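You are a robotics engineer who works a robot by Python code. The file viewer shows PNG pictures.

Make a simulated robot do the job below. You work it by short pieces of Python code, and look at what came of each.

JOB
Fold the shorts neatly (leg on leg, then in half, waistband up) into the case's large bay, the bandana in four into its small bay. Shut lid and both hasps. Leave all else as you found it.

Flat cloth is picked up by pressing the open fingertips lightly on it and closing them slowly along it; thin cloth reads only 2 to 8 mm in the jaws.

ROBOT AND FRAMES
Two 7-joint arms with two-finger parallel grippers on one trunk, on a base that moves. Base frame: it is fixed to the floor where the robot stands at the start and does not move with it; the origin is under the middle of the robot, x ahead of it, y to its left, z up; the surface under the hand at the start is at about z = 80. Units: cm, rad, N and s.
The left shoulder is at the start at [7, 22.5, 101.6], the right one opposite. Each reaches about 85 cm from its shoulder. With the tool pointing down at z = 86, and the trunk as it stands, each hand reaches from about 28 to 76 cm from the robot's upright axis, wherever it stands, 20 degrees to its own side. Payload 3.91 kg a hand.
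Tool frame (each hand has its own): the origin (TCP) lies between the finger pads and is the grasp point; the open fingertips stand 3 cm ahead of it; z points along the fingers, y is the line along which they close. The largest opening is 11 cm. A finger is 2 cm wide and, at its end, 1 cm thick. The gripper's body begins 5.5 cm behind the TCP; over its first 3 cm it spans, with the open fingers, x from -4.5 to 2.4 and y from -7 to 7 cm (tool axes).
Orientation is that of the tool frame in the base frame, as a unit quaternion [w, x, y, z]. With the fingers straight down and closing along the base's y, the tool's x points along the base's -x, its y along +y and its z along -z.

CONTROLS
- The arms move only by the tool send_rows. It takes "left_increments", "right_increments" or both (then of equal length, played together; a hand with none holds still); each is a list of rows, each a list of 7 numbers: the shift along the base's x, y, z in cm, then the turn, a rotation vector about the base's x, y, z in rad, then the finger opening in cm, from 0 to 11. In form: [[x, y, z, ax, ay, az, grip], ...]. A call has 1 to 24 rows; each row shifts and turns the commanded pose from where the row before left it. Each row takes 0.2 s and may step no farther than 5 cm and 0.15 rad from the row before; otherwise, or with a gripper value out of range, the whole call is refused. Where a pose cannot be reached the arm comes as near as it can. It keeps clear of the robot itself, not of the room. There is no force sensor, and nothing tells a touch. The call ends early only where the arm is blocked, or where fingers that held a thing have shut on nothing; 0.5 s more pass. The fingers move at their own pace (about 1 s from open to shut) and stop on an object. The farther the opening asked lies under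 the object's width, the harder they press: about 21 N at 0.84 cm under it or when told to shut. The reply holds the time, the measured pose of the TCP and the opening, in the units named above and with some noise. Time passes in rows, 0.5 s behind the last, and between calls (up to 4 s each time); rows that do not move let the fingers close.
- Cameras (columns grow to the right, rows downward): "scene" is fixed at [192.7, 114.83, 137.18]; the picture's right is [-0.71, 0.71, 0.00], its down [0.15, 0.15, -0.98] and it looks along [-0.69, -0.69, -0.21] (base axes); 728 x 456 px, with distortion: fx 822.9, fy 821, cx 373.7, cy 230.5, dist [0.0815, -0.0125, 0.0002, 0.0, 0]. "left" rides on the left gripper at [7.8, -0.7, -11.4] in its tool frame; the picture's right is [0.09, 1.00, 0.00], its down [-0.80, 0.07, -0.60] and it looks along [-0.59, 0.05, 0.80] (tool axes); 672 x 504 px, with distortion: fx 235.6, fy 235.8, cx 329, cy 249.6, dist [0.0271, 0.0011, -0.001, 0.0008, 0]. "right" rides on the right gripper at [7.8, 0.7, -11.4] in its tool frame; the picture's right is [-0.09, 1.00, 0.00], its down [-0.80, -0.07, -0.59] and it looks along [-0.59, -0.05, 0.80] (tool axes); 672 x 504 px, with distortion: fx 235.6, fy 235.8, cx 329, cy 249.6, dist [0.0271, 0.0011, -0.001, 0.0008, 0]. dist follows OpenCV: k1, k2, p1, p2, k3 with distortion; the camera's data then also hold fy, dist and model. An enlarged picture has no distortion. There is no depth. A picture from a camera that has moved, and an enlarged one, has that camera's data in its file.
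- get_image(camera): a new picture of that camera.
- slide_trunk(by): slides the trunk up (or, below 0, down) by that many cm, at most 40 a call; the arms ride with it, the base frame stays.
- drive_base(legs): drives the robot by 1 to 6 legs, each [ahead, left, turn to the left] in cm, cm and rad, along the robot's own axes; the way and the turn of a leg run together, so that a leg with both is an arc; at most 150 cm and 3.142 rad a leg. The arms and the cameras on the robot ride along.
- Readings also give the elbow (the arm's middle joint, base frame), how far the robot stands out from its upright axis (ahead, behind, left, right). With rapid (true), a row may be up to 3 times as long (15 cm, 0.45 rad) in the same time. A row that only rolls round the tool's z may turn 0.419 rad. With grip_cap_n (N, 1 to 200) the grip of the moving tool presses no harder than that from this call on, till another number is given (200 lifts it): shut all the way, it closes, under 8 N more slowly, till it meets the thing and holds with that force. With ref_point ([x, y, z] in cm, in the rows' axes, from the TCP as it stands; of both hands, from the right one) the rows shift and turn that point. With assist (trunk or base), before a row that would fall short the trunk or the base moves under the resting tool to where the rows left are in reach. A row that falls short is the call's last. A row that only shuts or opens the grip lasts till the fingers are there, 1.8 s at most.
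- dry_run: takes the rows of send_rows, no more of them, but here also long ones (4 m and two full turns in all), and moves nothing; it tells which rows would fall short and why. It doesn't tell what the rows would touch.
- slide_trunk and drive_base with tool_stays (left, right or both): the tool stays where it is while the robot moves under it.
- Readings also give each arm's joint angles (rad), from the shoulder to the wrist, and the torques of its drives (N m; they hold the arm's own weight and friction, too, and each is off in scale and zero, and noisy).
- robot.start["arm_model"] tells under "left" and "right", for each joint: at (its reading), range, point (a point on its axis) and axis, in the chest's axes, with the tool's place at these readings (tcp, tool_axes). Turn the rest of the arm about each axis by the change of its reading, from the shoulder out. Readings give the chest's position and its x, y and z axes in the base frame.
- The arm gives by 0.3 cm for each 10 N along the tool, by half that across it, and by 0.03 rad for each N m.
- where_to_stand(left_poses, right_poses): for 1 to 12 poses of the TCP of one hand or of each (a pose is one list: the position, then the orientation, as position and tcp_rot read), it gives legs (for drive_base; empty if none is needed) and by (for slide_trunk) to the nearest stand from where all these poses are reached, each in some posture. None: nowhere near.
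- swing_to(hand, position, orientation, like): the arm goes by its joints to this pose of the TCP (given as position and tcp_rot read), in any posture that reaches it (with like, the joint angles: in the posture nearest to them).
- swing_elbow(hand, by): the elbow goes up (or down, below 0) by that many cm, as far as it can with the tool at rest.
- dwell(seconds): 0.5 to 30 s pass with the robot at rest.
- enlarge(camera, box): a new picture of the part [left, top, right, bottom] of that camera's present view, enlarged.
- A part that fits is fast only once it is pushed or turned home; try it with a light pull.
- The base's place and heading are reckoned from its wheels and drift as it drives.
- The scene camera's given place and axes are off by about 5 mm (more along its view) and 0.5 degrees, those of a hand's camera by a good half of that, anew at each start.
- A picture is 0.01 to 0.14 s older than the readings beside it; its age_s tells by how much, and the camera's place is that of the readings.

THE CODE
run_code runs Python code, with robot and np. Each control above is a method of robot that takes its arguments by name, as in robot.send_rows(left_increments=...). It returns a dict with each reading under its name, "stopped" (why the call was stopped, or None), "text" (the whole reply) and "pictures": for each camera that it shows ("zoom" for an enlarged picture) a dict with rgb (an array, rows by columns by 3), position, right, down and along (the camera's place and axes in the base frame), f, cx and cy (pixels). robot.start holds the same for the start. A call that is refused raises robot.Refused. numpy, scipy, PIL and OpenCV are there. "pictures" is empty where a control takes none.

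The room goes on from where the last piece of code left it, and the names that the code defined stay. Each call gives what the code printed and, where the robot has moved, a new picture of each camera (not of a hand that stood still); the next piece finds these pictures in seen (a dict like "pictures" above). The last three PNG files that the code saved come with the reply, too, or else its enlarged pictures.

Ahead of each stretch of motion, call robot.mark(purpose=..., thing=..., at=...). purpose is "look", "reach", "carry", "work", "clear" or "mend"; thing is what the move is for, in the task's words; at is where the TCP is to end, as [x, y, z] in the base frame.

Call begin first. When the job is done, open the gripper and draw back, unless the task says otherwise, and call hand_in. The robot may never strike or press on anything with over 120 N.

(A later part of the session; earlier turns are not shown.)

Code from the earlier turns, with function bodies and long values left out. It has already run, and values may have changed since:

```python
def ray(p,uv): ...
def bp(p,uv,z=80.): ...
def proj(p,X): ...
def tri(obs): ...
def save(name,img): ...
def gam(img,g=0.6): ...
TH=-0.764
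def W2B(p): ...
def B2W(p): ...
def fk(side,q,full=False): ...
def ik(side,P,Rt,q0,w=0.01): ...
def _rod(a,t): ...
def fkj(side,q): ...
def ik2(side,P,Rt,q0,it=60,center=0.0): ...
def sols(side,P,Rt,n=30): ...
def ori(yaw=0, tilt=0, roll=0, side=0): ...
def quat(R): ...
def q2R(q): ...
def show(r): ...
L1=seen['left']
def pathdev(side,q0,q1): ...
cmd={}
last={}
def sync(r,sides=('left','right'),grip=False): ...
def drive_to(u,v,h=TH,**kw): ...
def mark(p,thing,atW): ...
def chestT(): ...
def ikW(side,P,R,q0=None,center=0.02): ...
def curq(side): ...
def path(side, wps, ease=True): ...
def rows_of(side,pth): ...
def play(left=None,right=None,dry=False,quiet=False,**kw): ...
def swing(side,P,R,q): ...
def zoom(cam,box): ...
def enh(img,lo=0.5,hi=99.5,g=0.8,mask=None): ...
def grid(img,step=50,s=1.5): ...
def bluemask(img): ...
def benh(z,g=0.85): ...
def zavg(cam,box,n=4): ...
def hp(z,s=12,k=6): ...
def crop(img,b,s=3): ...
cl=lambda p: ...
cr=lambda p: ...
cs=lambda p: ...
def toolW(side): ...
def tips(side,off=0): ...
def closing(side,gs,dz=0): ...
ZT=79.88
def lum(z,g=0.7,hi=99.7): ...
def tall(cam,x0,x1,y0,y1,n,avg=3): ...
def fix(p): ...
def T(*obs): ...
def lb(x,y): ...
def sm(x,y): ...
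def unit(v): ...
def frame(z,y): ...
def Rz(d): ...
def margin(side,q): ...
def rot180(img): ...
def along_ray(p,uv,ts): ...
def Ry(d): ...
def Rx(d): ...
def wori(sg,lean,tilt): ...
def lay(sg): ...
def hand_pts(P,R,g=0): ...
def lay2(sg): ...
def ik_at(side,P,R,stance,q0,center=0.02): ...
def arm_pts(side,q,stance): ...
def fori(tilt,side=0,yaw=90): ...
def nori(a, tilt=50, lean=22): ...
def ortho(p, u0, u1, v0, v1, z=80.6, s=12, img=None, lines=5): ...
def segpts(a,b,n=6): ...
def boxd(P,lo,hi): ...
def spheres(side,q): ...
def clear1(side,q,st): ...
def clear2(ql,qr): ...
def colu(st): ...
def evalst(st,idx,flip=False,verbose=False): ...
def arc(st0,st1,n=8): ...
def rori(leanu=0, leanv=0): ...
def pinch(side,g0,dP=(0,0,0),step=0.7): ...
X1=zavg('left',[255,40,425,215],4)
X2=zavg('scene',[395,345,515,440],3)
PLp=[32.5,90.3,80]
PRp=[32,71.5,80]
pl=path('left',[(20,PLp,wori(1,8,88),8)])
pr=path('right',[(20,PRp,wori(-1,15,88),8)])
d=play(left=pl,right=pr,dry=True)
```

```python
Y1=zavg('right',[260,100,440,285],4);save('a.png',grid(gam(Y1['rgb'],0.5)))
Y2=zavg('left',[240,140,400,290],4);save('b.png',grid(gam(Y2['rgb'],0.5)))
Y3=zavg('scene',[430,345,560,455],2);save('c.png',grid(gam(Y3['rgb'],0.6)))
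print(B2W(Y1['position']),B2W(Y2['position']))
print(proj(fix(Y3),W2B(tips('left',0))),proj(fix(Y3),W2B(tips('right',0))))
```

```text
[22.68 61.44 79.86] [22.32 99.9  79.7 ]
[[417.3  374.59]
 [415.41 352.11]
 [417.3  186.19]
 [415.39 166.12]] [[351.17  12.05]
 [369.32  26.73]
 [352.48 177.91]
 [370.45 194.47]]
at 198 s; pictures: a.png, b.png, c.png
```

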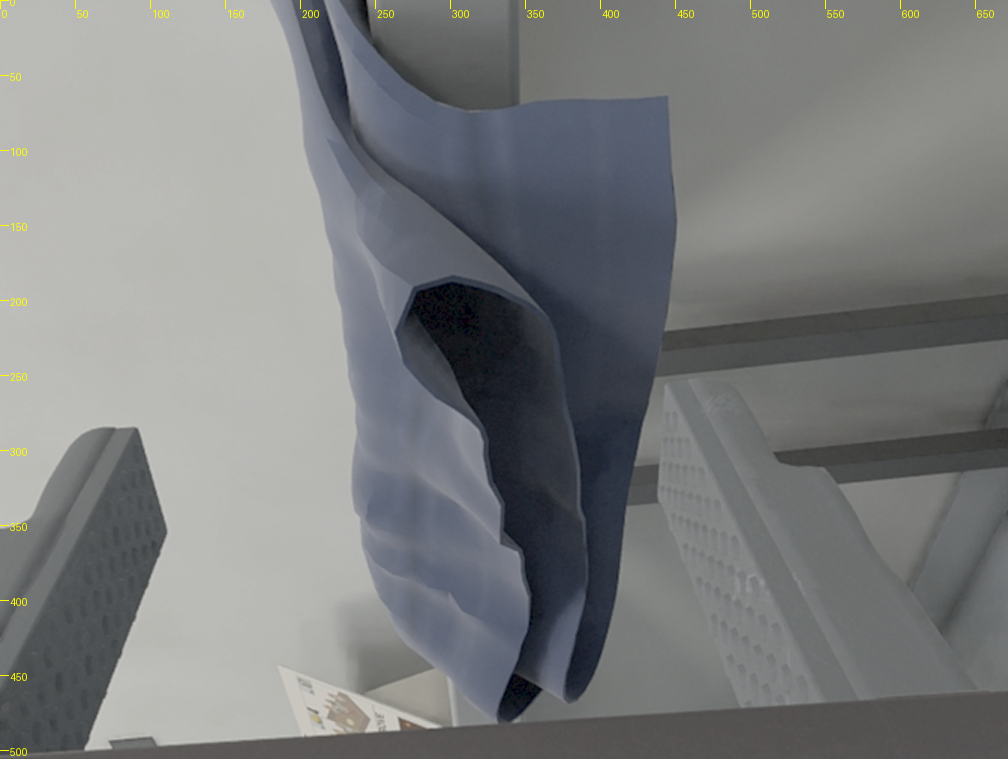

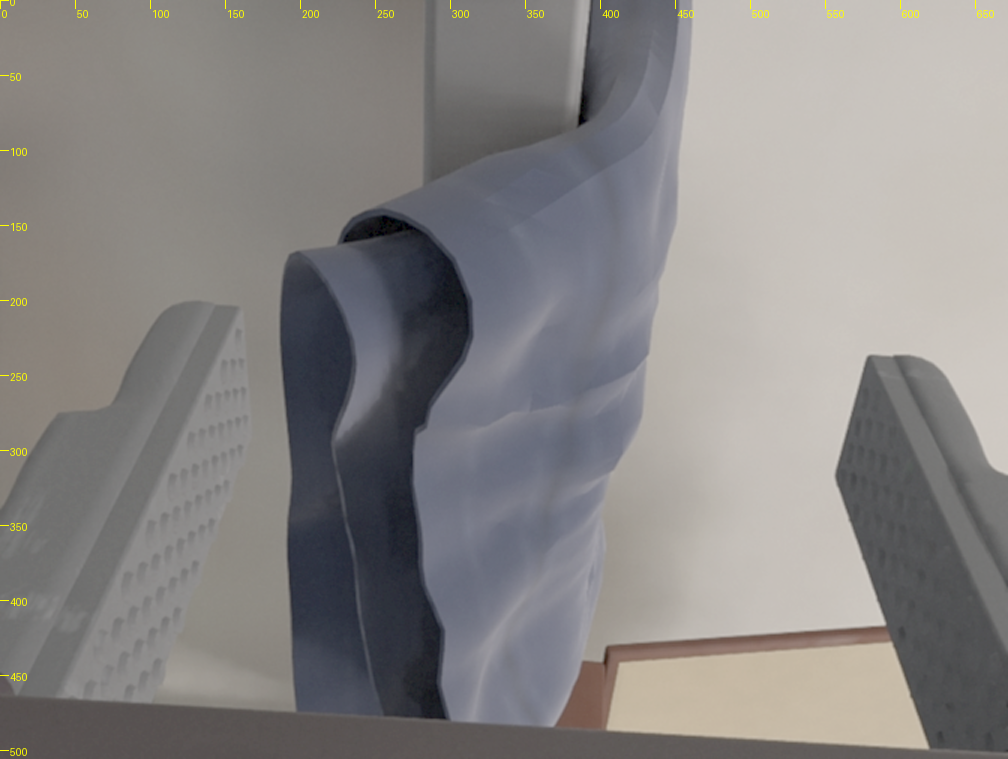

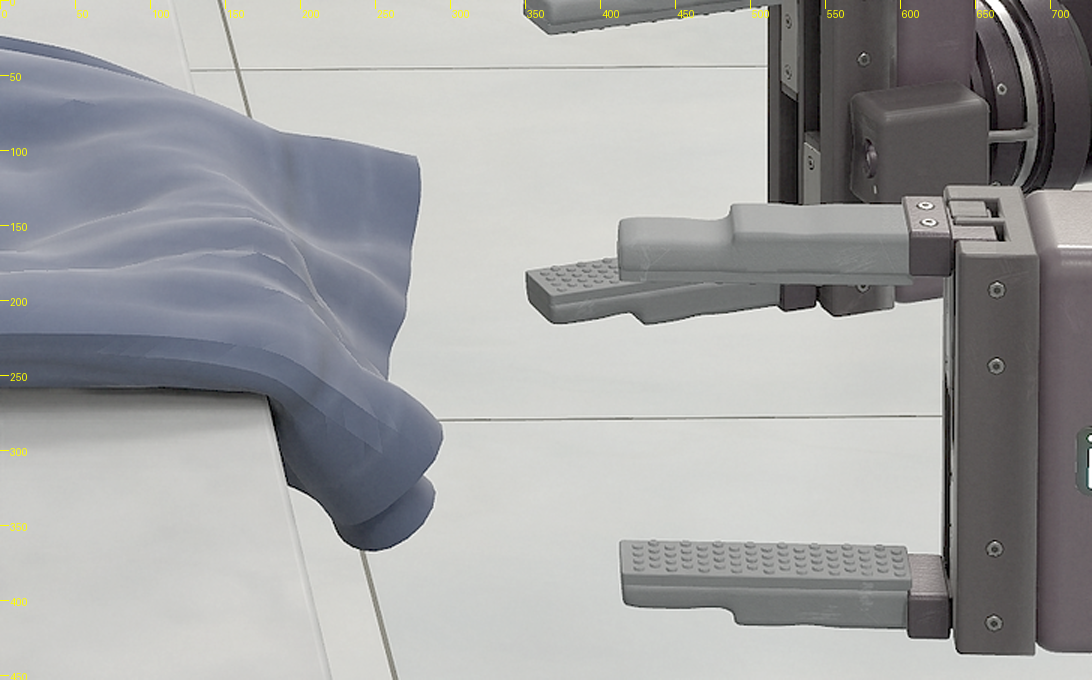

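```python
print('A',T((Y1,(276,191)),(Y3,(277,104))))
print('fold outer',T((Y2,(255,139)),(Y3,(250,338))),T((Y1,(337,481)),(Y2,(280,153))))
print('fold inner',T((Y2,(197,168)),(Y3,(248,366))),T((Y1,(381,467)),(Y2,(200,169))))
for n,p,uv in (('B',Y1,(445,65)),('lower edge mid',Y1,(440,230)),('A low',Y1,(362,215)),('lower edge L',Y2,(188,210)),('table bottom',Y1,(345,30)),('table top',Y1,(245,10)),('tb L',Y2,(284,60)),('tt L',Y2,(392,30))):
    p=fix(p);d=B2W(ray(p,uv)[0]);o=B2W(p['position']);print(n,[ (o+d*(u-o[0])/d[0]).round(2).tolist() for u in (39,41,42.5,44.2)])
```

```text
A (array([38.49, 71.62, 79.76]), [0.14, 0.14])
fold outer (array([41.86, 89.07, 76.66]), [0.05, 0.05]) (array([40.36, 89.59, 77.95]), [0.39, 0.39])
fold inner (array([41.78, 88.09, 75.01]), [0.1, 0.1]) (array([40.44, 88.87, 75.81]), [0.31, 0.31])
B [[39.0, 68.94, 75.45], [41.0, 69.85, 74.91], [42.5, 70.54, 74.5], [44.2, 71.32, 74.04]]
lower edge mid [[39.0, 73.82, 75.07], [41.0, 75.34, 74.48], [42.5, 76.48, 74.04], [44.2, 77.77, 73.54]]
A low [[39.0, 72.98, 77.44], [41.0, 74.39, 77.15], [42.5, 75.45, 76.92], [44.2, 76.66, 76.67]]
lower edge L [[39.0, 88.53, 75.46], [41.0, 87.16, 74.95], [42.5, 86.14, 74.57], [44.2, 84.98, 74.14]]
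table bottom [[39.0, 67.86, 77.89], [41.0, 68.65, 77.65], [42.5, 69.24, 77.47], [44.2, 69.91, 77.27]]
table top [[39.0, 67.19, 80.16], [41.0, 67.89, 80.2], [42.5, 68.42, 80.22], [44.2, 69.02, 80.25]]
tb L [[39.0, 92.55, 77.79], [41.0, 91.67, 77.56], [42.5, 91.01, 77.39], [44.2, 90.26, 77.19]]
tt L [[39.0, 93.42, 80.01], [41.0, 92.64, 80.04], [42.5, 92.06, 80.07], [44.2, 91.4, 80.1]]
at 198 s; pictures: none, as the robot has not moved
```

```python
RLg=wori(1,8,90);RRg=wori(-1,15,90)
pl=path('left',[(4,[35.5,89.3,78.3],RLg,9.6),(4,[42.0,88.3,78.3],RLg,9.6)]);pr=path('right',[(4,[35.3,70.7,78.3],RRg,9.6),(4,[42.2,72.2,78.3],RRg,9.6)])
d=play(left=pl,right=pr,dry=True)
if 'every row' in d['text']:
    mark('reach','shorts',pr[-1][0]);r=play(left=pl,right=pr)
    Y1=zavg('right',[200,100,460,290],2);save('a.png',grid(gam(Y1['rgb'],0.5)))
    Y2=zavg('left',[200,100,460,290],2);save('b.png',grid(gam(Y2['rgb'],0.5)))
    Y3=zavg('scene',[400,325,560,455],2);save('c.png',grid(gam(Y3['rgb'],0.6)))
```

```text
DRY: every row is in reach
left W [41.99 88.41 78.28] g 9.64 q [-0.05 -0.12 -0.61  0.56  0.77  0.9  -1.07]
right W [42.14 72.29 78.25] g 9.55 q [ 0.02 -0.01 -0.9   0.45  1.04  0.78 -0.69]
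robot [ 1.31 81.8 ] -0.75 chest z 137.77 t 201.5
left err [-0.01  0.11 -0.02] [ 0. -0.  0.]
right err [-0.06  0.09 -0.05] [ 0.   -0.   -0.01]
at 201 s; pictures: scene, right, left, a.png, b.png, c.png
```

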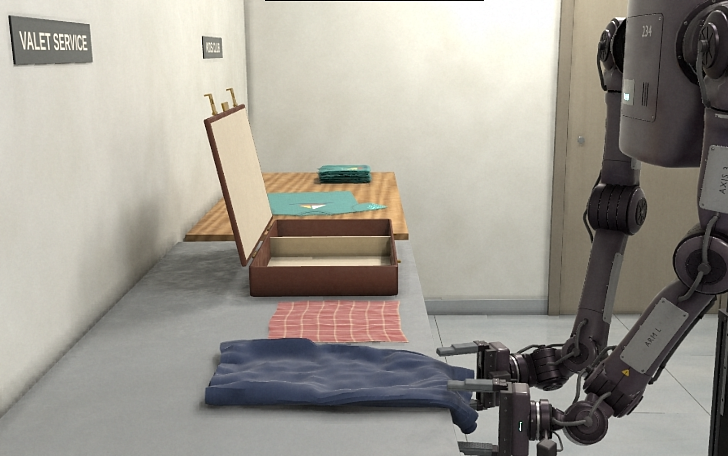

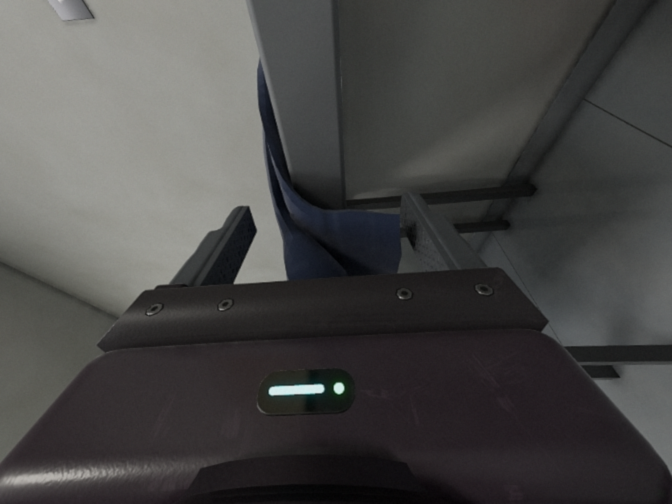

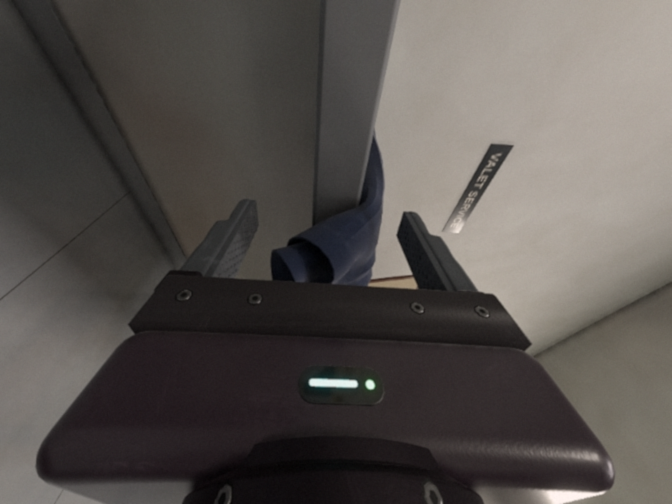

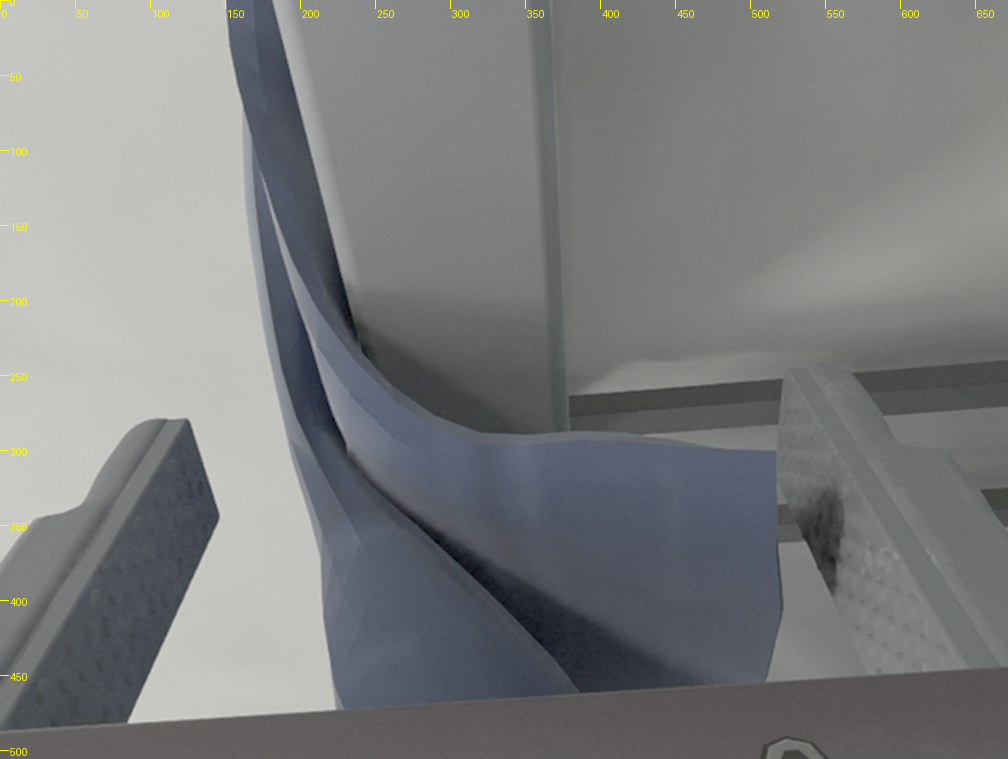

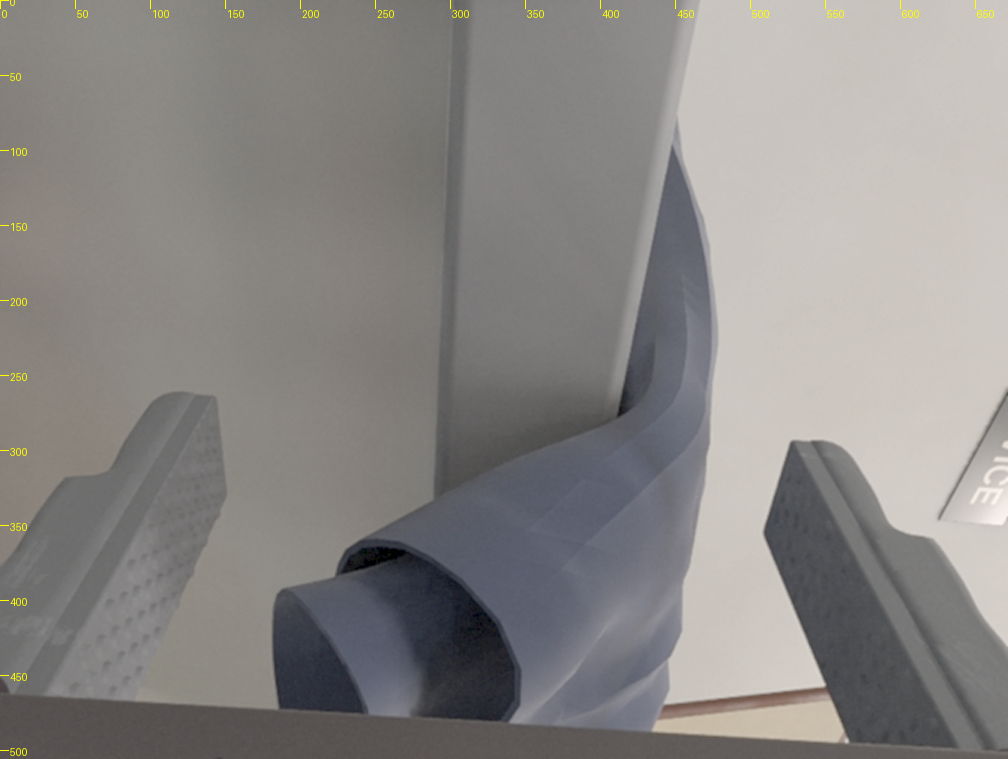

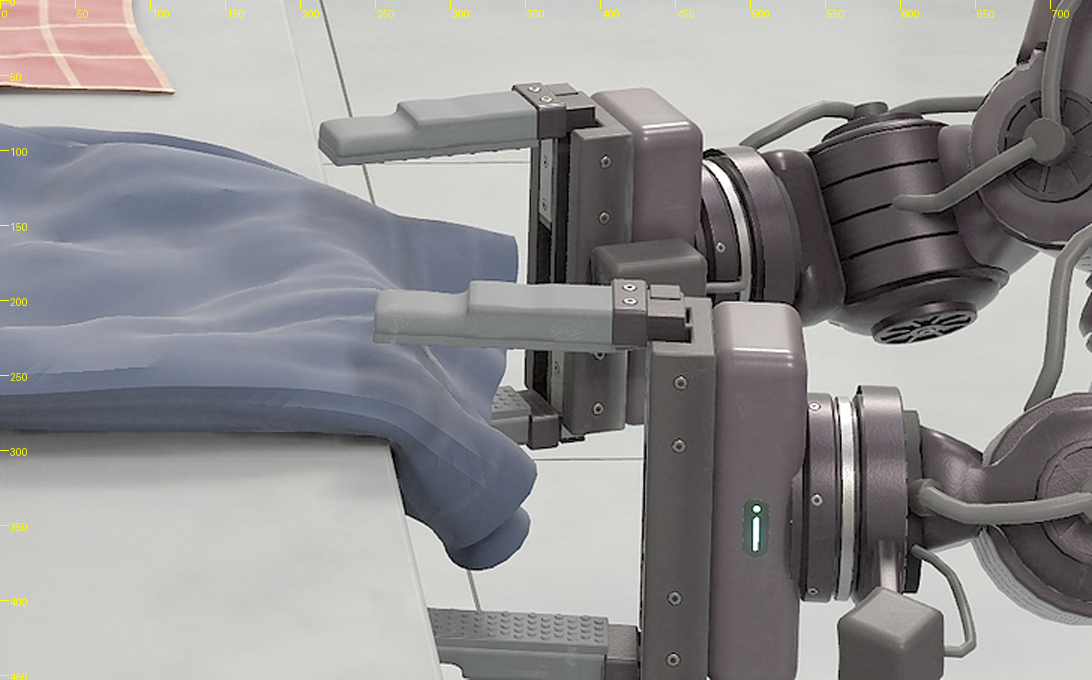

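```python
pl=path('left',[(1,[42.0,88.3,79.5],RLg,9.6),(2,[41.0,88.4,80.6],RLg,9.6),(2,[39.9,88.5,81.6],RLg,9.6)],ease=False)
pr=path('right',[(1,[42.2,72.2,79.2],RRg,9.6),(2,[40.7,72.2,80.2],RRg,9.6),(2,[39.5,72.2,81.5],RRg,9.6)],ease=False)
for gg,z in ((8.4,81.5),(7.2,81.3),(6,81.1),(4.8,80.9),(3.8,80.8)):
    pl.append((np.array([39.9,88.5,z]),RLg,gg));pr.append((np.array([39.5,72.2,z]),RRg,gg))
d=play(left=pl,right=pr,dry=True)
if 'every row' in d['text']:
    mark('work','shorts',pr[-1][0]);r=play(left=pl,right=pr)
    Y1=zavg('right',[200,100,460,290],2);save('a.png',grid(gam(Y1['rgb'],0.5)))
    Y2=zavg('left',[200,100,460,290],2);save('b.png',grid(gam(Y2['rgb'],0.5)))
    Y3=zavg('scene',[400,325,560,455],2);save('c.png',grid(gam(Y3['rgb'],0.6)))
```

```text
DRY: every row is in reach
left W [39.86 88.65 80.77] g 3.78 q [-0.18  0.01 -0.75  0.85  0.84  0.74 -1.07]
right W [39.49 72.3  80.86] g 3.8 q [-0.07  0.18 -1.11  0.8   1.12  0.54 -0.72]
robot [ 1.31 81.8 ] -0.75 chest z 137.77 t 203.9
left err [-0.04  0.15 -0.03] [ 0.01 -0.    0.  ]
right err [-0.01  0.1   0.06] [ 0.   -0.   -0.01]
at 204 s; pictures: scene, right, left, a.png, b.png, c.png
```

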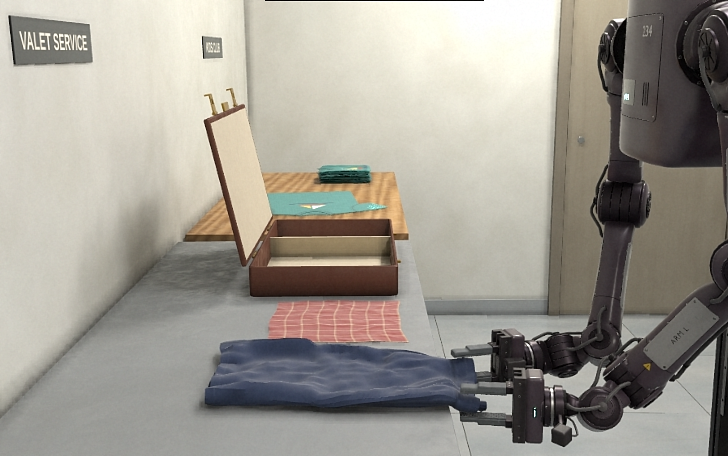

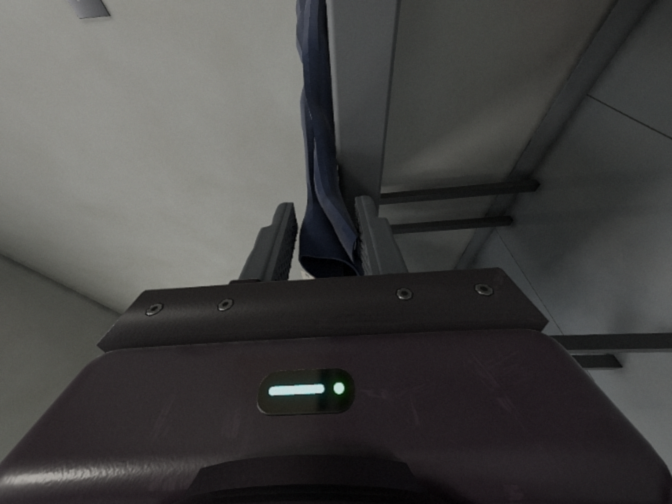

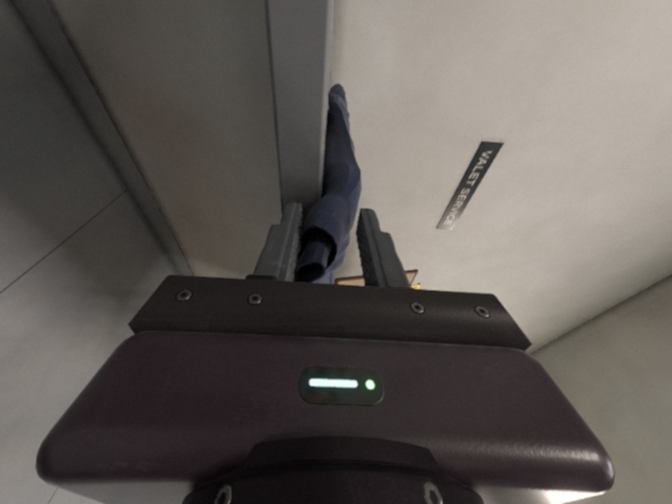

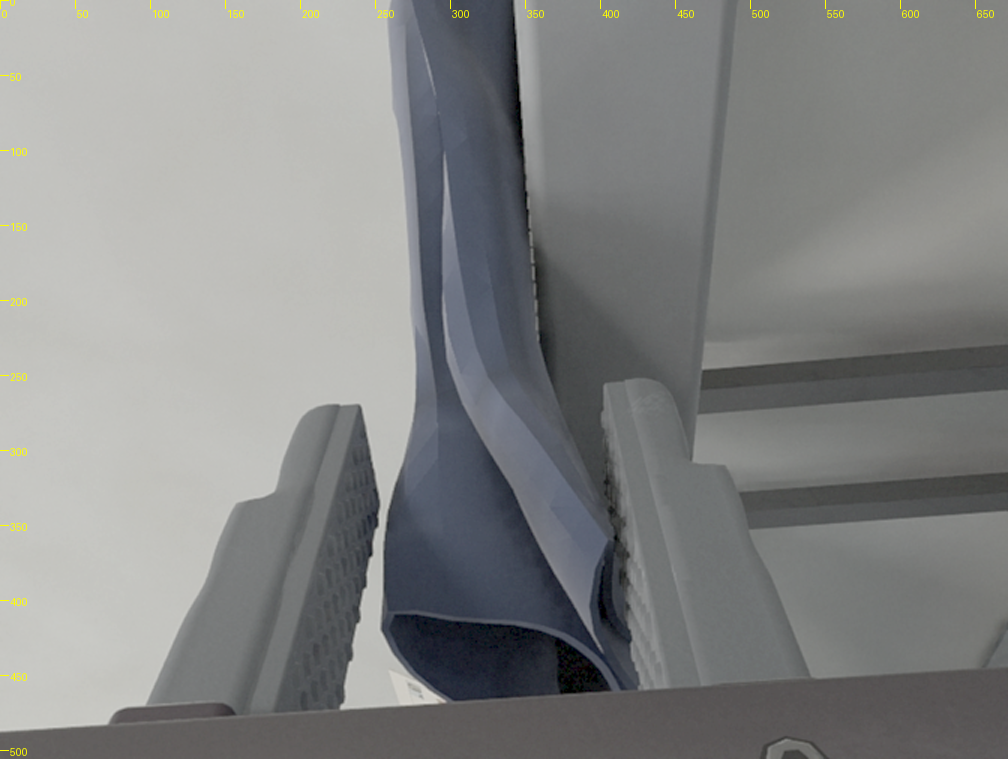

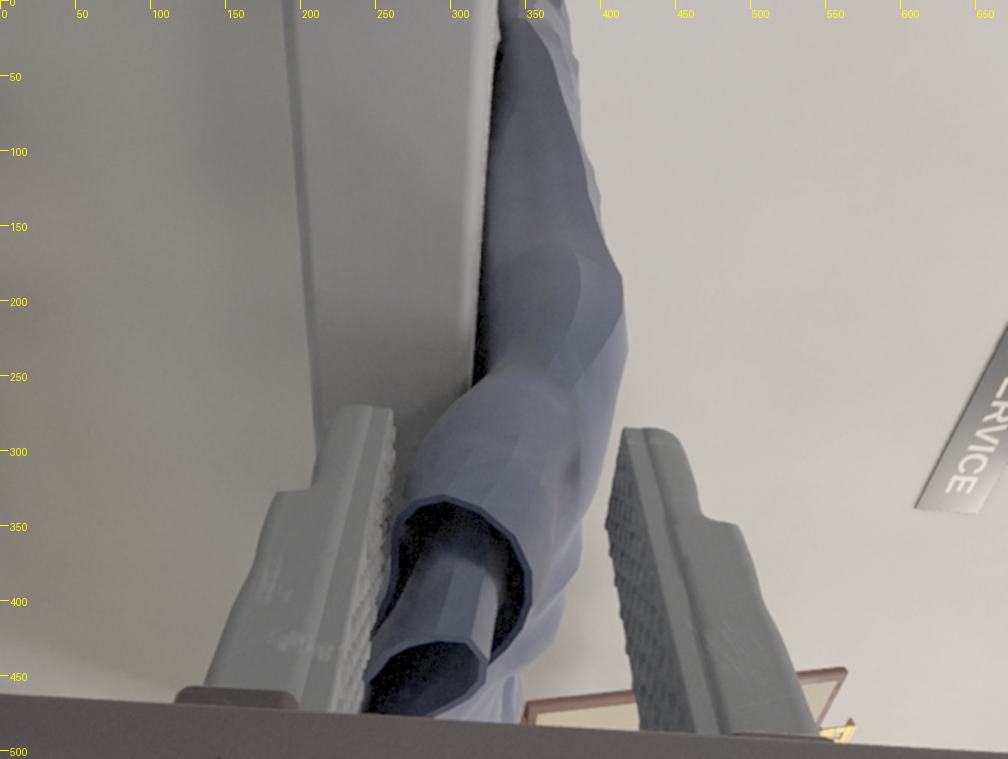

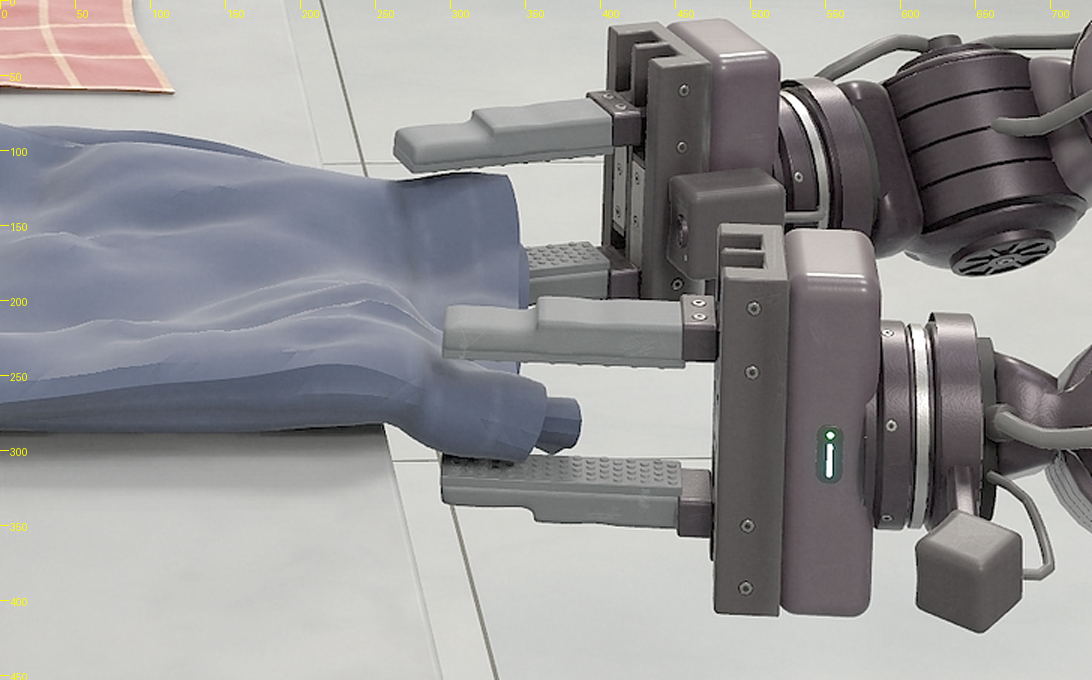

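```python
r=play(left=pinch('left',3.8,(0.3,0,0),0.9),right=pinch('right',3.8,(0.4,0,0),0.9))
vl,vr=cmd['left'][0][1],cmd['right'][0][1]
def lift(s,sg,v,l0,l1):
    return path(s,[(6,[45,v,91],wori(sg,l0,62),None),(8,[54,v,108],wori(sg,(l0+l1)/2,32),None),(10,[60,v,133],wori(sg,l1,8),None)])
pl=lift('left',1,vl,8,10);pr=lift('right',-1,vr,15,14)
d=play(left=pl,right=pr,dry=True)
```

```text
left W [40.22 88.58 80.79] g 0.73 q [-0.17 -0.   -0.74  0.83  0.84  0.74 -1.07]
right W [39.86 72.23 80.86] g 0.61 q [-0.07  0.19 -1.12  0.81  1.11  0.53 -0.73]
robot [ 1.31 81.8 ] -0.75 chest z 137.77 t 207.1
left err [ 0.02  0.08 -0.01] [ 0.01 -0.    0.  ]
right err [-0.04  0.03  0.06] [ 0.    0.   -0.01]
DRY: left hand would fall short: row 19, 20, 21, 22, 23, 24 (row 19: joint 6 at its end (1 is at the shoulder); short by 1.6 cm and 0.017 rad; another posture of the arm reaches the last pose; with assist the robot looks for a place from which the rows are in reach)
at 207 s; pictures: scene, right, left
```

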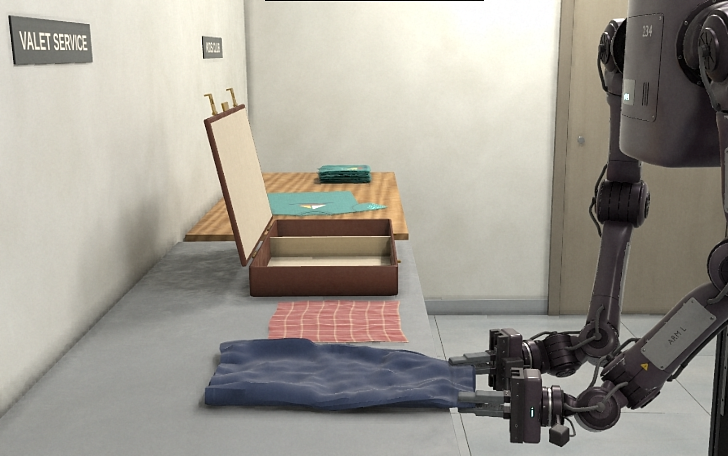

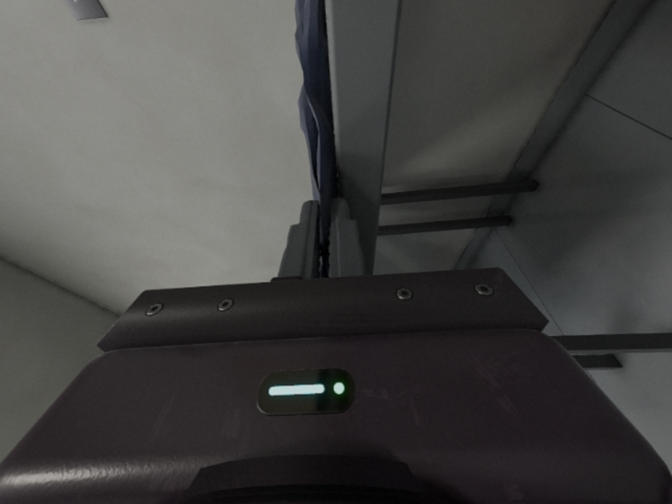

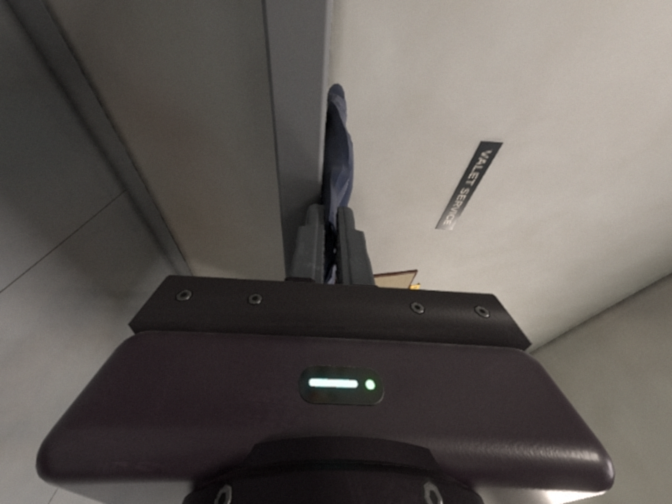

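```python
def lift(s,sg,v,l0,lm,l1,t1,dv=0,z=130):
    return path(s,[(6,[45,v+dv*0.3,91],wori(sg,(l0+lm)/2,58),None),(8,[54,v+dv,107],wori(sg,lm,25),None),(10,[61,v+dv,z],wori(sg,l1,t1),None)])
for lm,l1,t1,dv in ((15,12,8,1.5),(20,12,8,1.5),(20,14,5,3),(24,14,10,3)):
    pl=lift('left',1,vl,8,lm,l1,t1,dv);pr=lift('right',-1,vr,15,17,14,t1,dv)
    print(lm,l1,t1,dv);d=play(left=pl,right=pr,dry=True)
```

```text
15 12 8 1.5
DRY: every row is in reach
20 12 8 1.5
DRY: every row is in reach
20 14 5 3
DRY: every row is in reach
24 14 10 3
DRY: every row is in reach
at 207 s; pictures: scene
```

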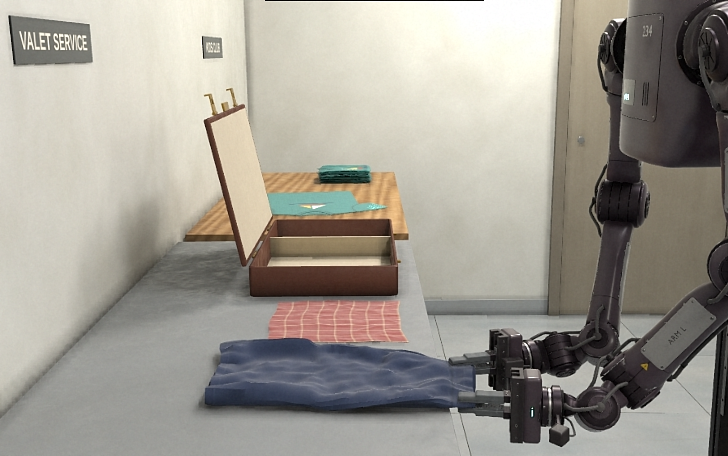

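```python
pl=lift('left',1,vl,8,17,11,4,3);pr=lift('right',-1,vr,15,16,12,4,3)
d=play(left=pl,right=pr,dry=True)
if 'every row' in d['text']:
    mark('carry','shorts',pr[-1][0]);r=play(left=pl,right=pr)
    Q1=zoom('scene',[230,80,450,250]);Q2=zoom('scene',[230,245,450,415])
    save('a.png',np.vstack([gam(h['rgb'],0.55) for h in (Q1,Q2)]))
```

```text
DRY: every row is in reach
left W [ 60.99  91.57 129.98] g 0.55 q [ 2.09  0.3  -1.87  1.13 -1.46  0.58  0.81]
right W [ 60.93  75.29 130.03] g 0.59 q [ 2.07  0.29 -1.83  1.14 -1.45  0.56  0.88]
robot [ 1.31 81.8 ] -0.75 chest z 137.73 t 213.5
left err [-0.01  0.07 -0.02] [-0. -0. -0.]
right err [-0.07  0.09  0.03] [-0.   -0.01  0.  ]
at 214 s; pictures: scene, right, left, a.png
```

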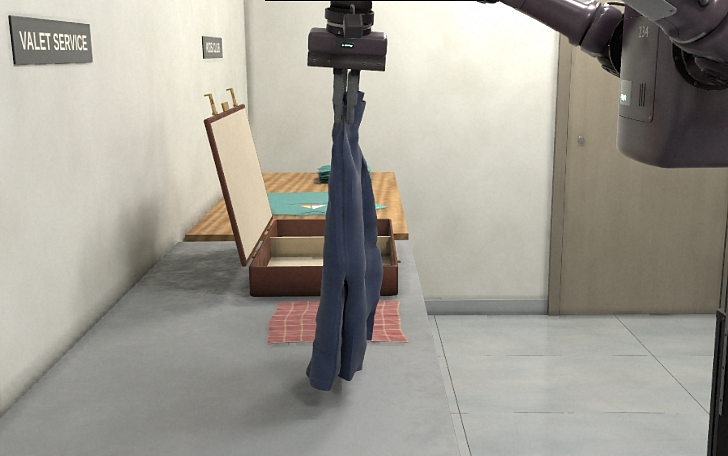

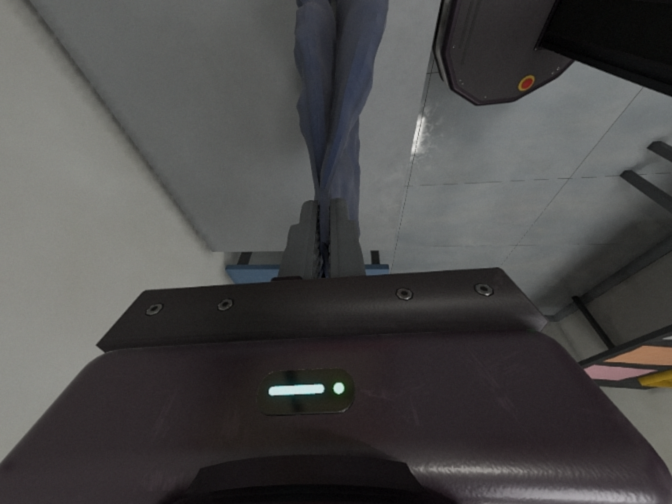

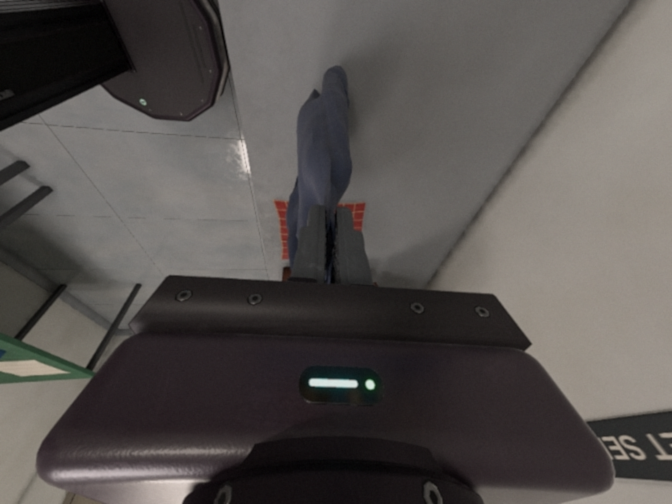

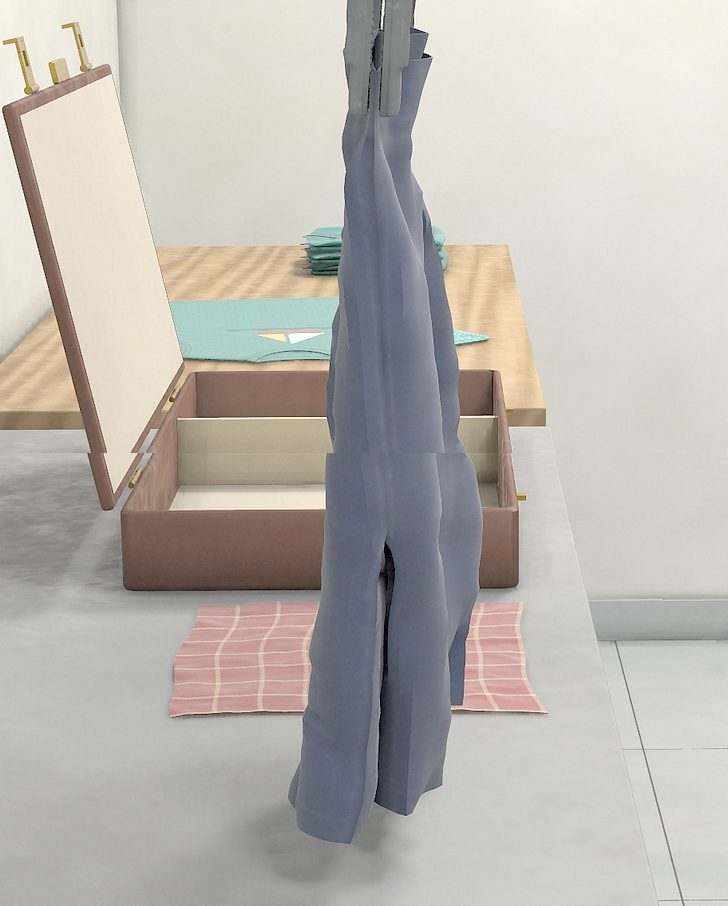

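```python
Q3=zoom('scene',[280,300,400,400]);Q4=zoom('left',[270,40,390,160]);Q5=zoom('right',[260,0,420,120])
save('a.png',grid(gam(Q3['rgb'],0.55)));save('b.png',grid(gam(Q4['rgb'],0.55)))
print(T((seen['scene'],(325,389)),(seen['left'],(337,67))),T((seen['scene'],(350,381)),(seen['left'],(315,90))))
print(last['trunk travel left (down, up)'])
for st in ((10,7.4,0,144),):
    for s,sg,v in (('left',1,17.2),('right',-1,0.9)):
        q=curq(s)
        for P,t in (([70,v,136],4),([57,v,131],4),([62,v,123],0),([78,v,106],0),([68,v,96],15),([57,v,86],35)):
            q,e=ik_at(s,P,wori(sg,11,t),st,q);print('  ',s,P,q,round(e,2),round(margin(s,q),2),round(clear1(s,q,st),1))
```

```text
(array([65.15, 91.64, 84.54]), [0.16, 0.16]) (array([61.2 , 87.7 , 84.25]), [0.13, 0.13])
[-87.3, 6.7]
   left [70, 17.2, 136] [ 2.17  0.26 -2.1   1.13 -1.29  0.75  0.88] 0.0 0.18 11.3
   left [57, 17.2, 131] [ 2.25  0.6  -2.01  1.87 -1.15  0.51  1.3 ] 0.0 0.32 10.7
   left [62, 17.2, 123] [ 2.03  0.49 -2.07  1.61 -1.09  0.47  1.16] 0.0 0.38 11.0
   left [78, 17.2, 106] [ 1.49 -0.08 -2.57  0.43 -0.65  0.93  1.05] 1.06 0.0 9.7
   left [68, 17.2, 96] [ 1.15  0.43 -1.67  1.14 -0.83 -0.23  0.58] 0.0 0.64 10.0
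   left [57, 17.2, 86] [ 0.66  0.61 -1.66  1.42  0.01 -0.62  0.07] 0.0 0.91 7.9
   right [70, 0.9, 136] [ 2.17  0.18 -2.11  1.1  -1.25  0.78  0.94] 0.0 0.21 10.4
   right [57, 0.9, 131] [ 2.25  0.51 -2.02  1.84 -1.1   0.53  1.38] 0.0 0.37 10.6
   right [62, 0.9, 123] [ 2.02  0.41 -2.06  1.58 -1.07  0.48  1.22] 0.0 0.4 10.9
   right [78, 0.9, 106] [ 1.3  -0.27 -2.57  0.03 -0.89  1.06  0.83] 1.69 0.0 6.7
   right [68, 0.9, 96] [ 1.21  0.33 -1.79  1.1  -0.8  -0.19  0.69] 0.0 0.67 10.1
   right [57, 0.9, 86] [ 0.71  0.53 -1.72  1.39 -0.   -0.66  0.14] 0.0 0.84 7.6
at 216 s; pictures: a.png, b.png
```

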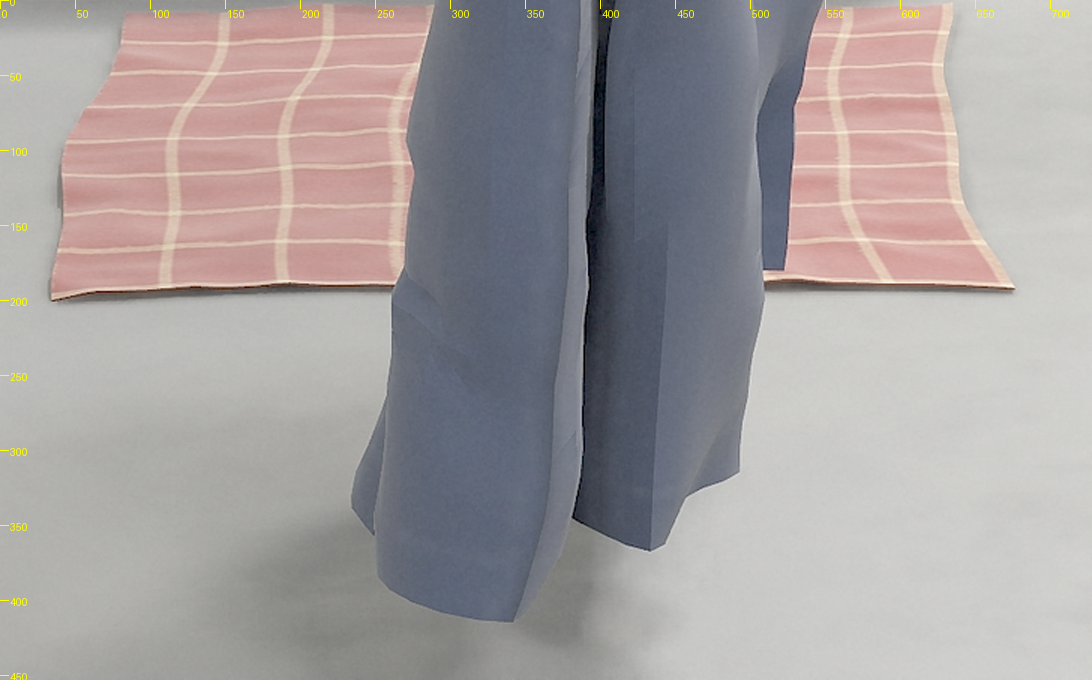

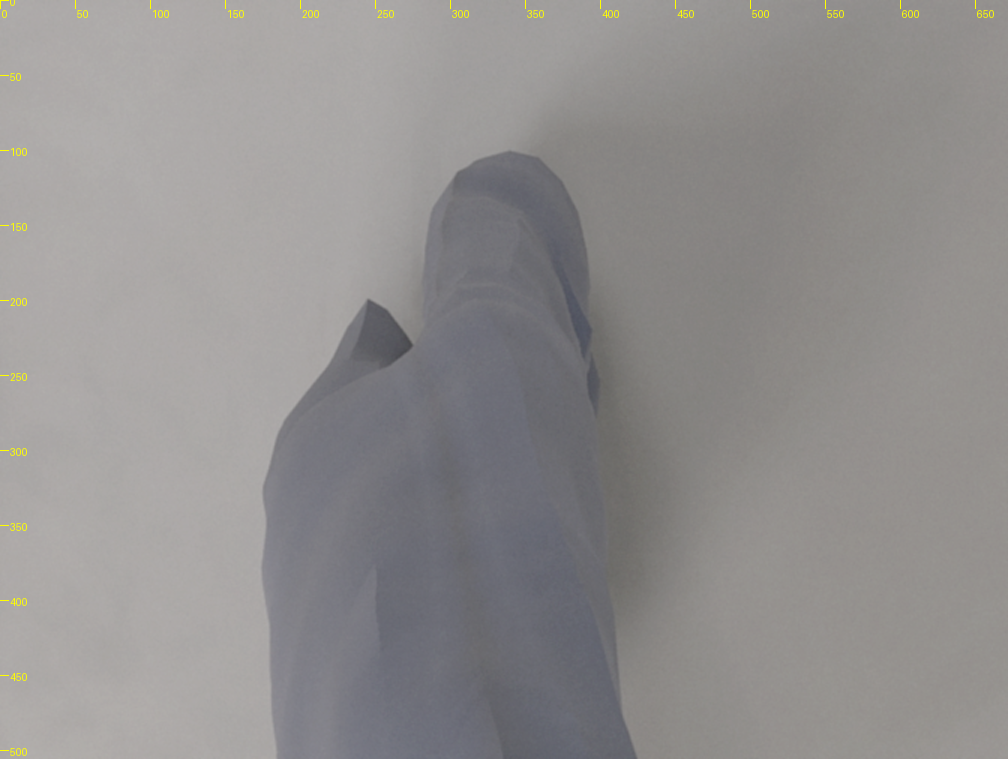

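```python
mark('carry','shorts',[72,1,136])
r=robot.slide_trunk(by=6);sync(r)
r=drive_to(13,8.2,TH)
```

```text
left W [ 72.08  13.68 135.97] g 0.55 q [ 2.09  0.3  -1.87  1.13 -1.46  0.59  0.82]
right W [ 71.44  -2.57 136.06] g 0.59 q [ 2.08  0.29 -1.83  1.14 -1.45  0.56  0.88]
robot [12.31  5.63] -0.783 chest z 143.65 t 222.4
at 223 s; pictures: scene, right, left
```

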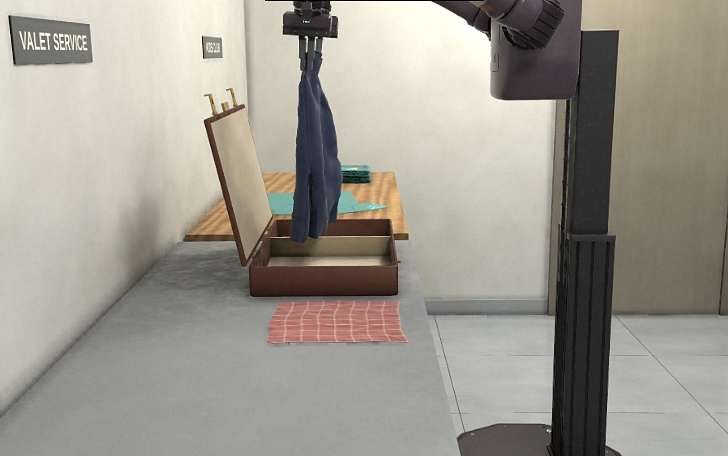

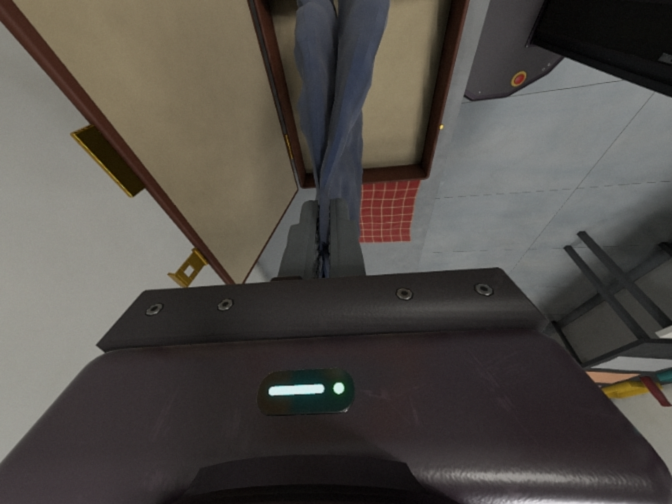

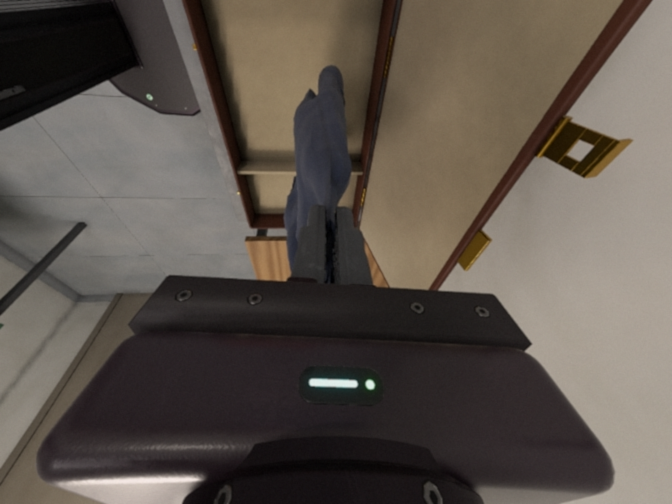

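```python
CL=zavg('left',[160,0,420,250],3);CR=zavg('right',[240,0,500,250],3)
a=ortho(CL,45,92,-38,30,z=86.9,s=11,img=gam(CL['rgb'],0.6));b=ortho(CR,45,92,-38,30,z=86.9,s=11,img=gam(CR['rgb'],0.6))
save('a.png',np.hstack([a,b]))
HL=zavg('left',[440,80,650,280],3);HR=zavg('right',[60,110,260,300],3);save('b.png',np.hstack([gam(HL['rgb'],0.7),gam(HR['rgb'],0.7)]))
HS=zavg('scene',[190,78,270,130],3)
Q1=zoom('scene',[230,170,420,290]);save('c.png',grid(gam(Q1['rgb'],0.6)))
```

```text
at 224 s; pictures: a.png, b.png, c.png
```

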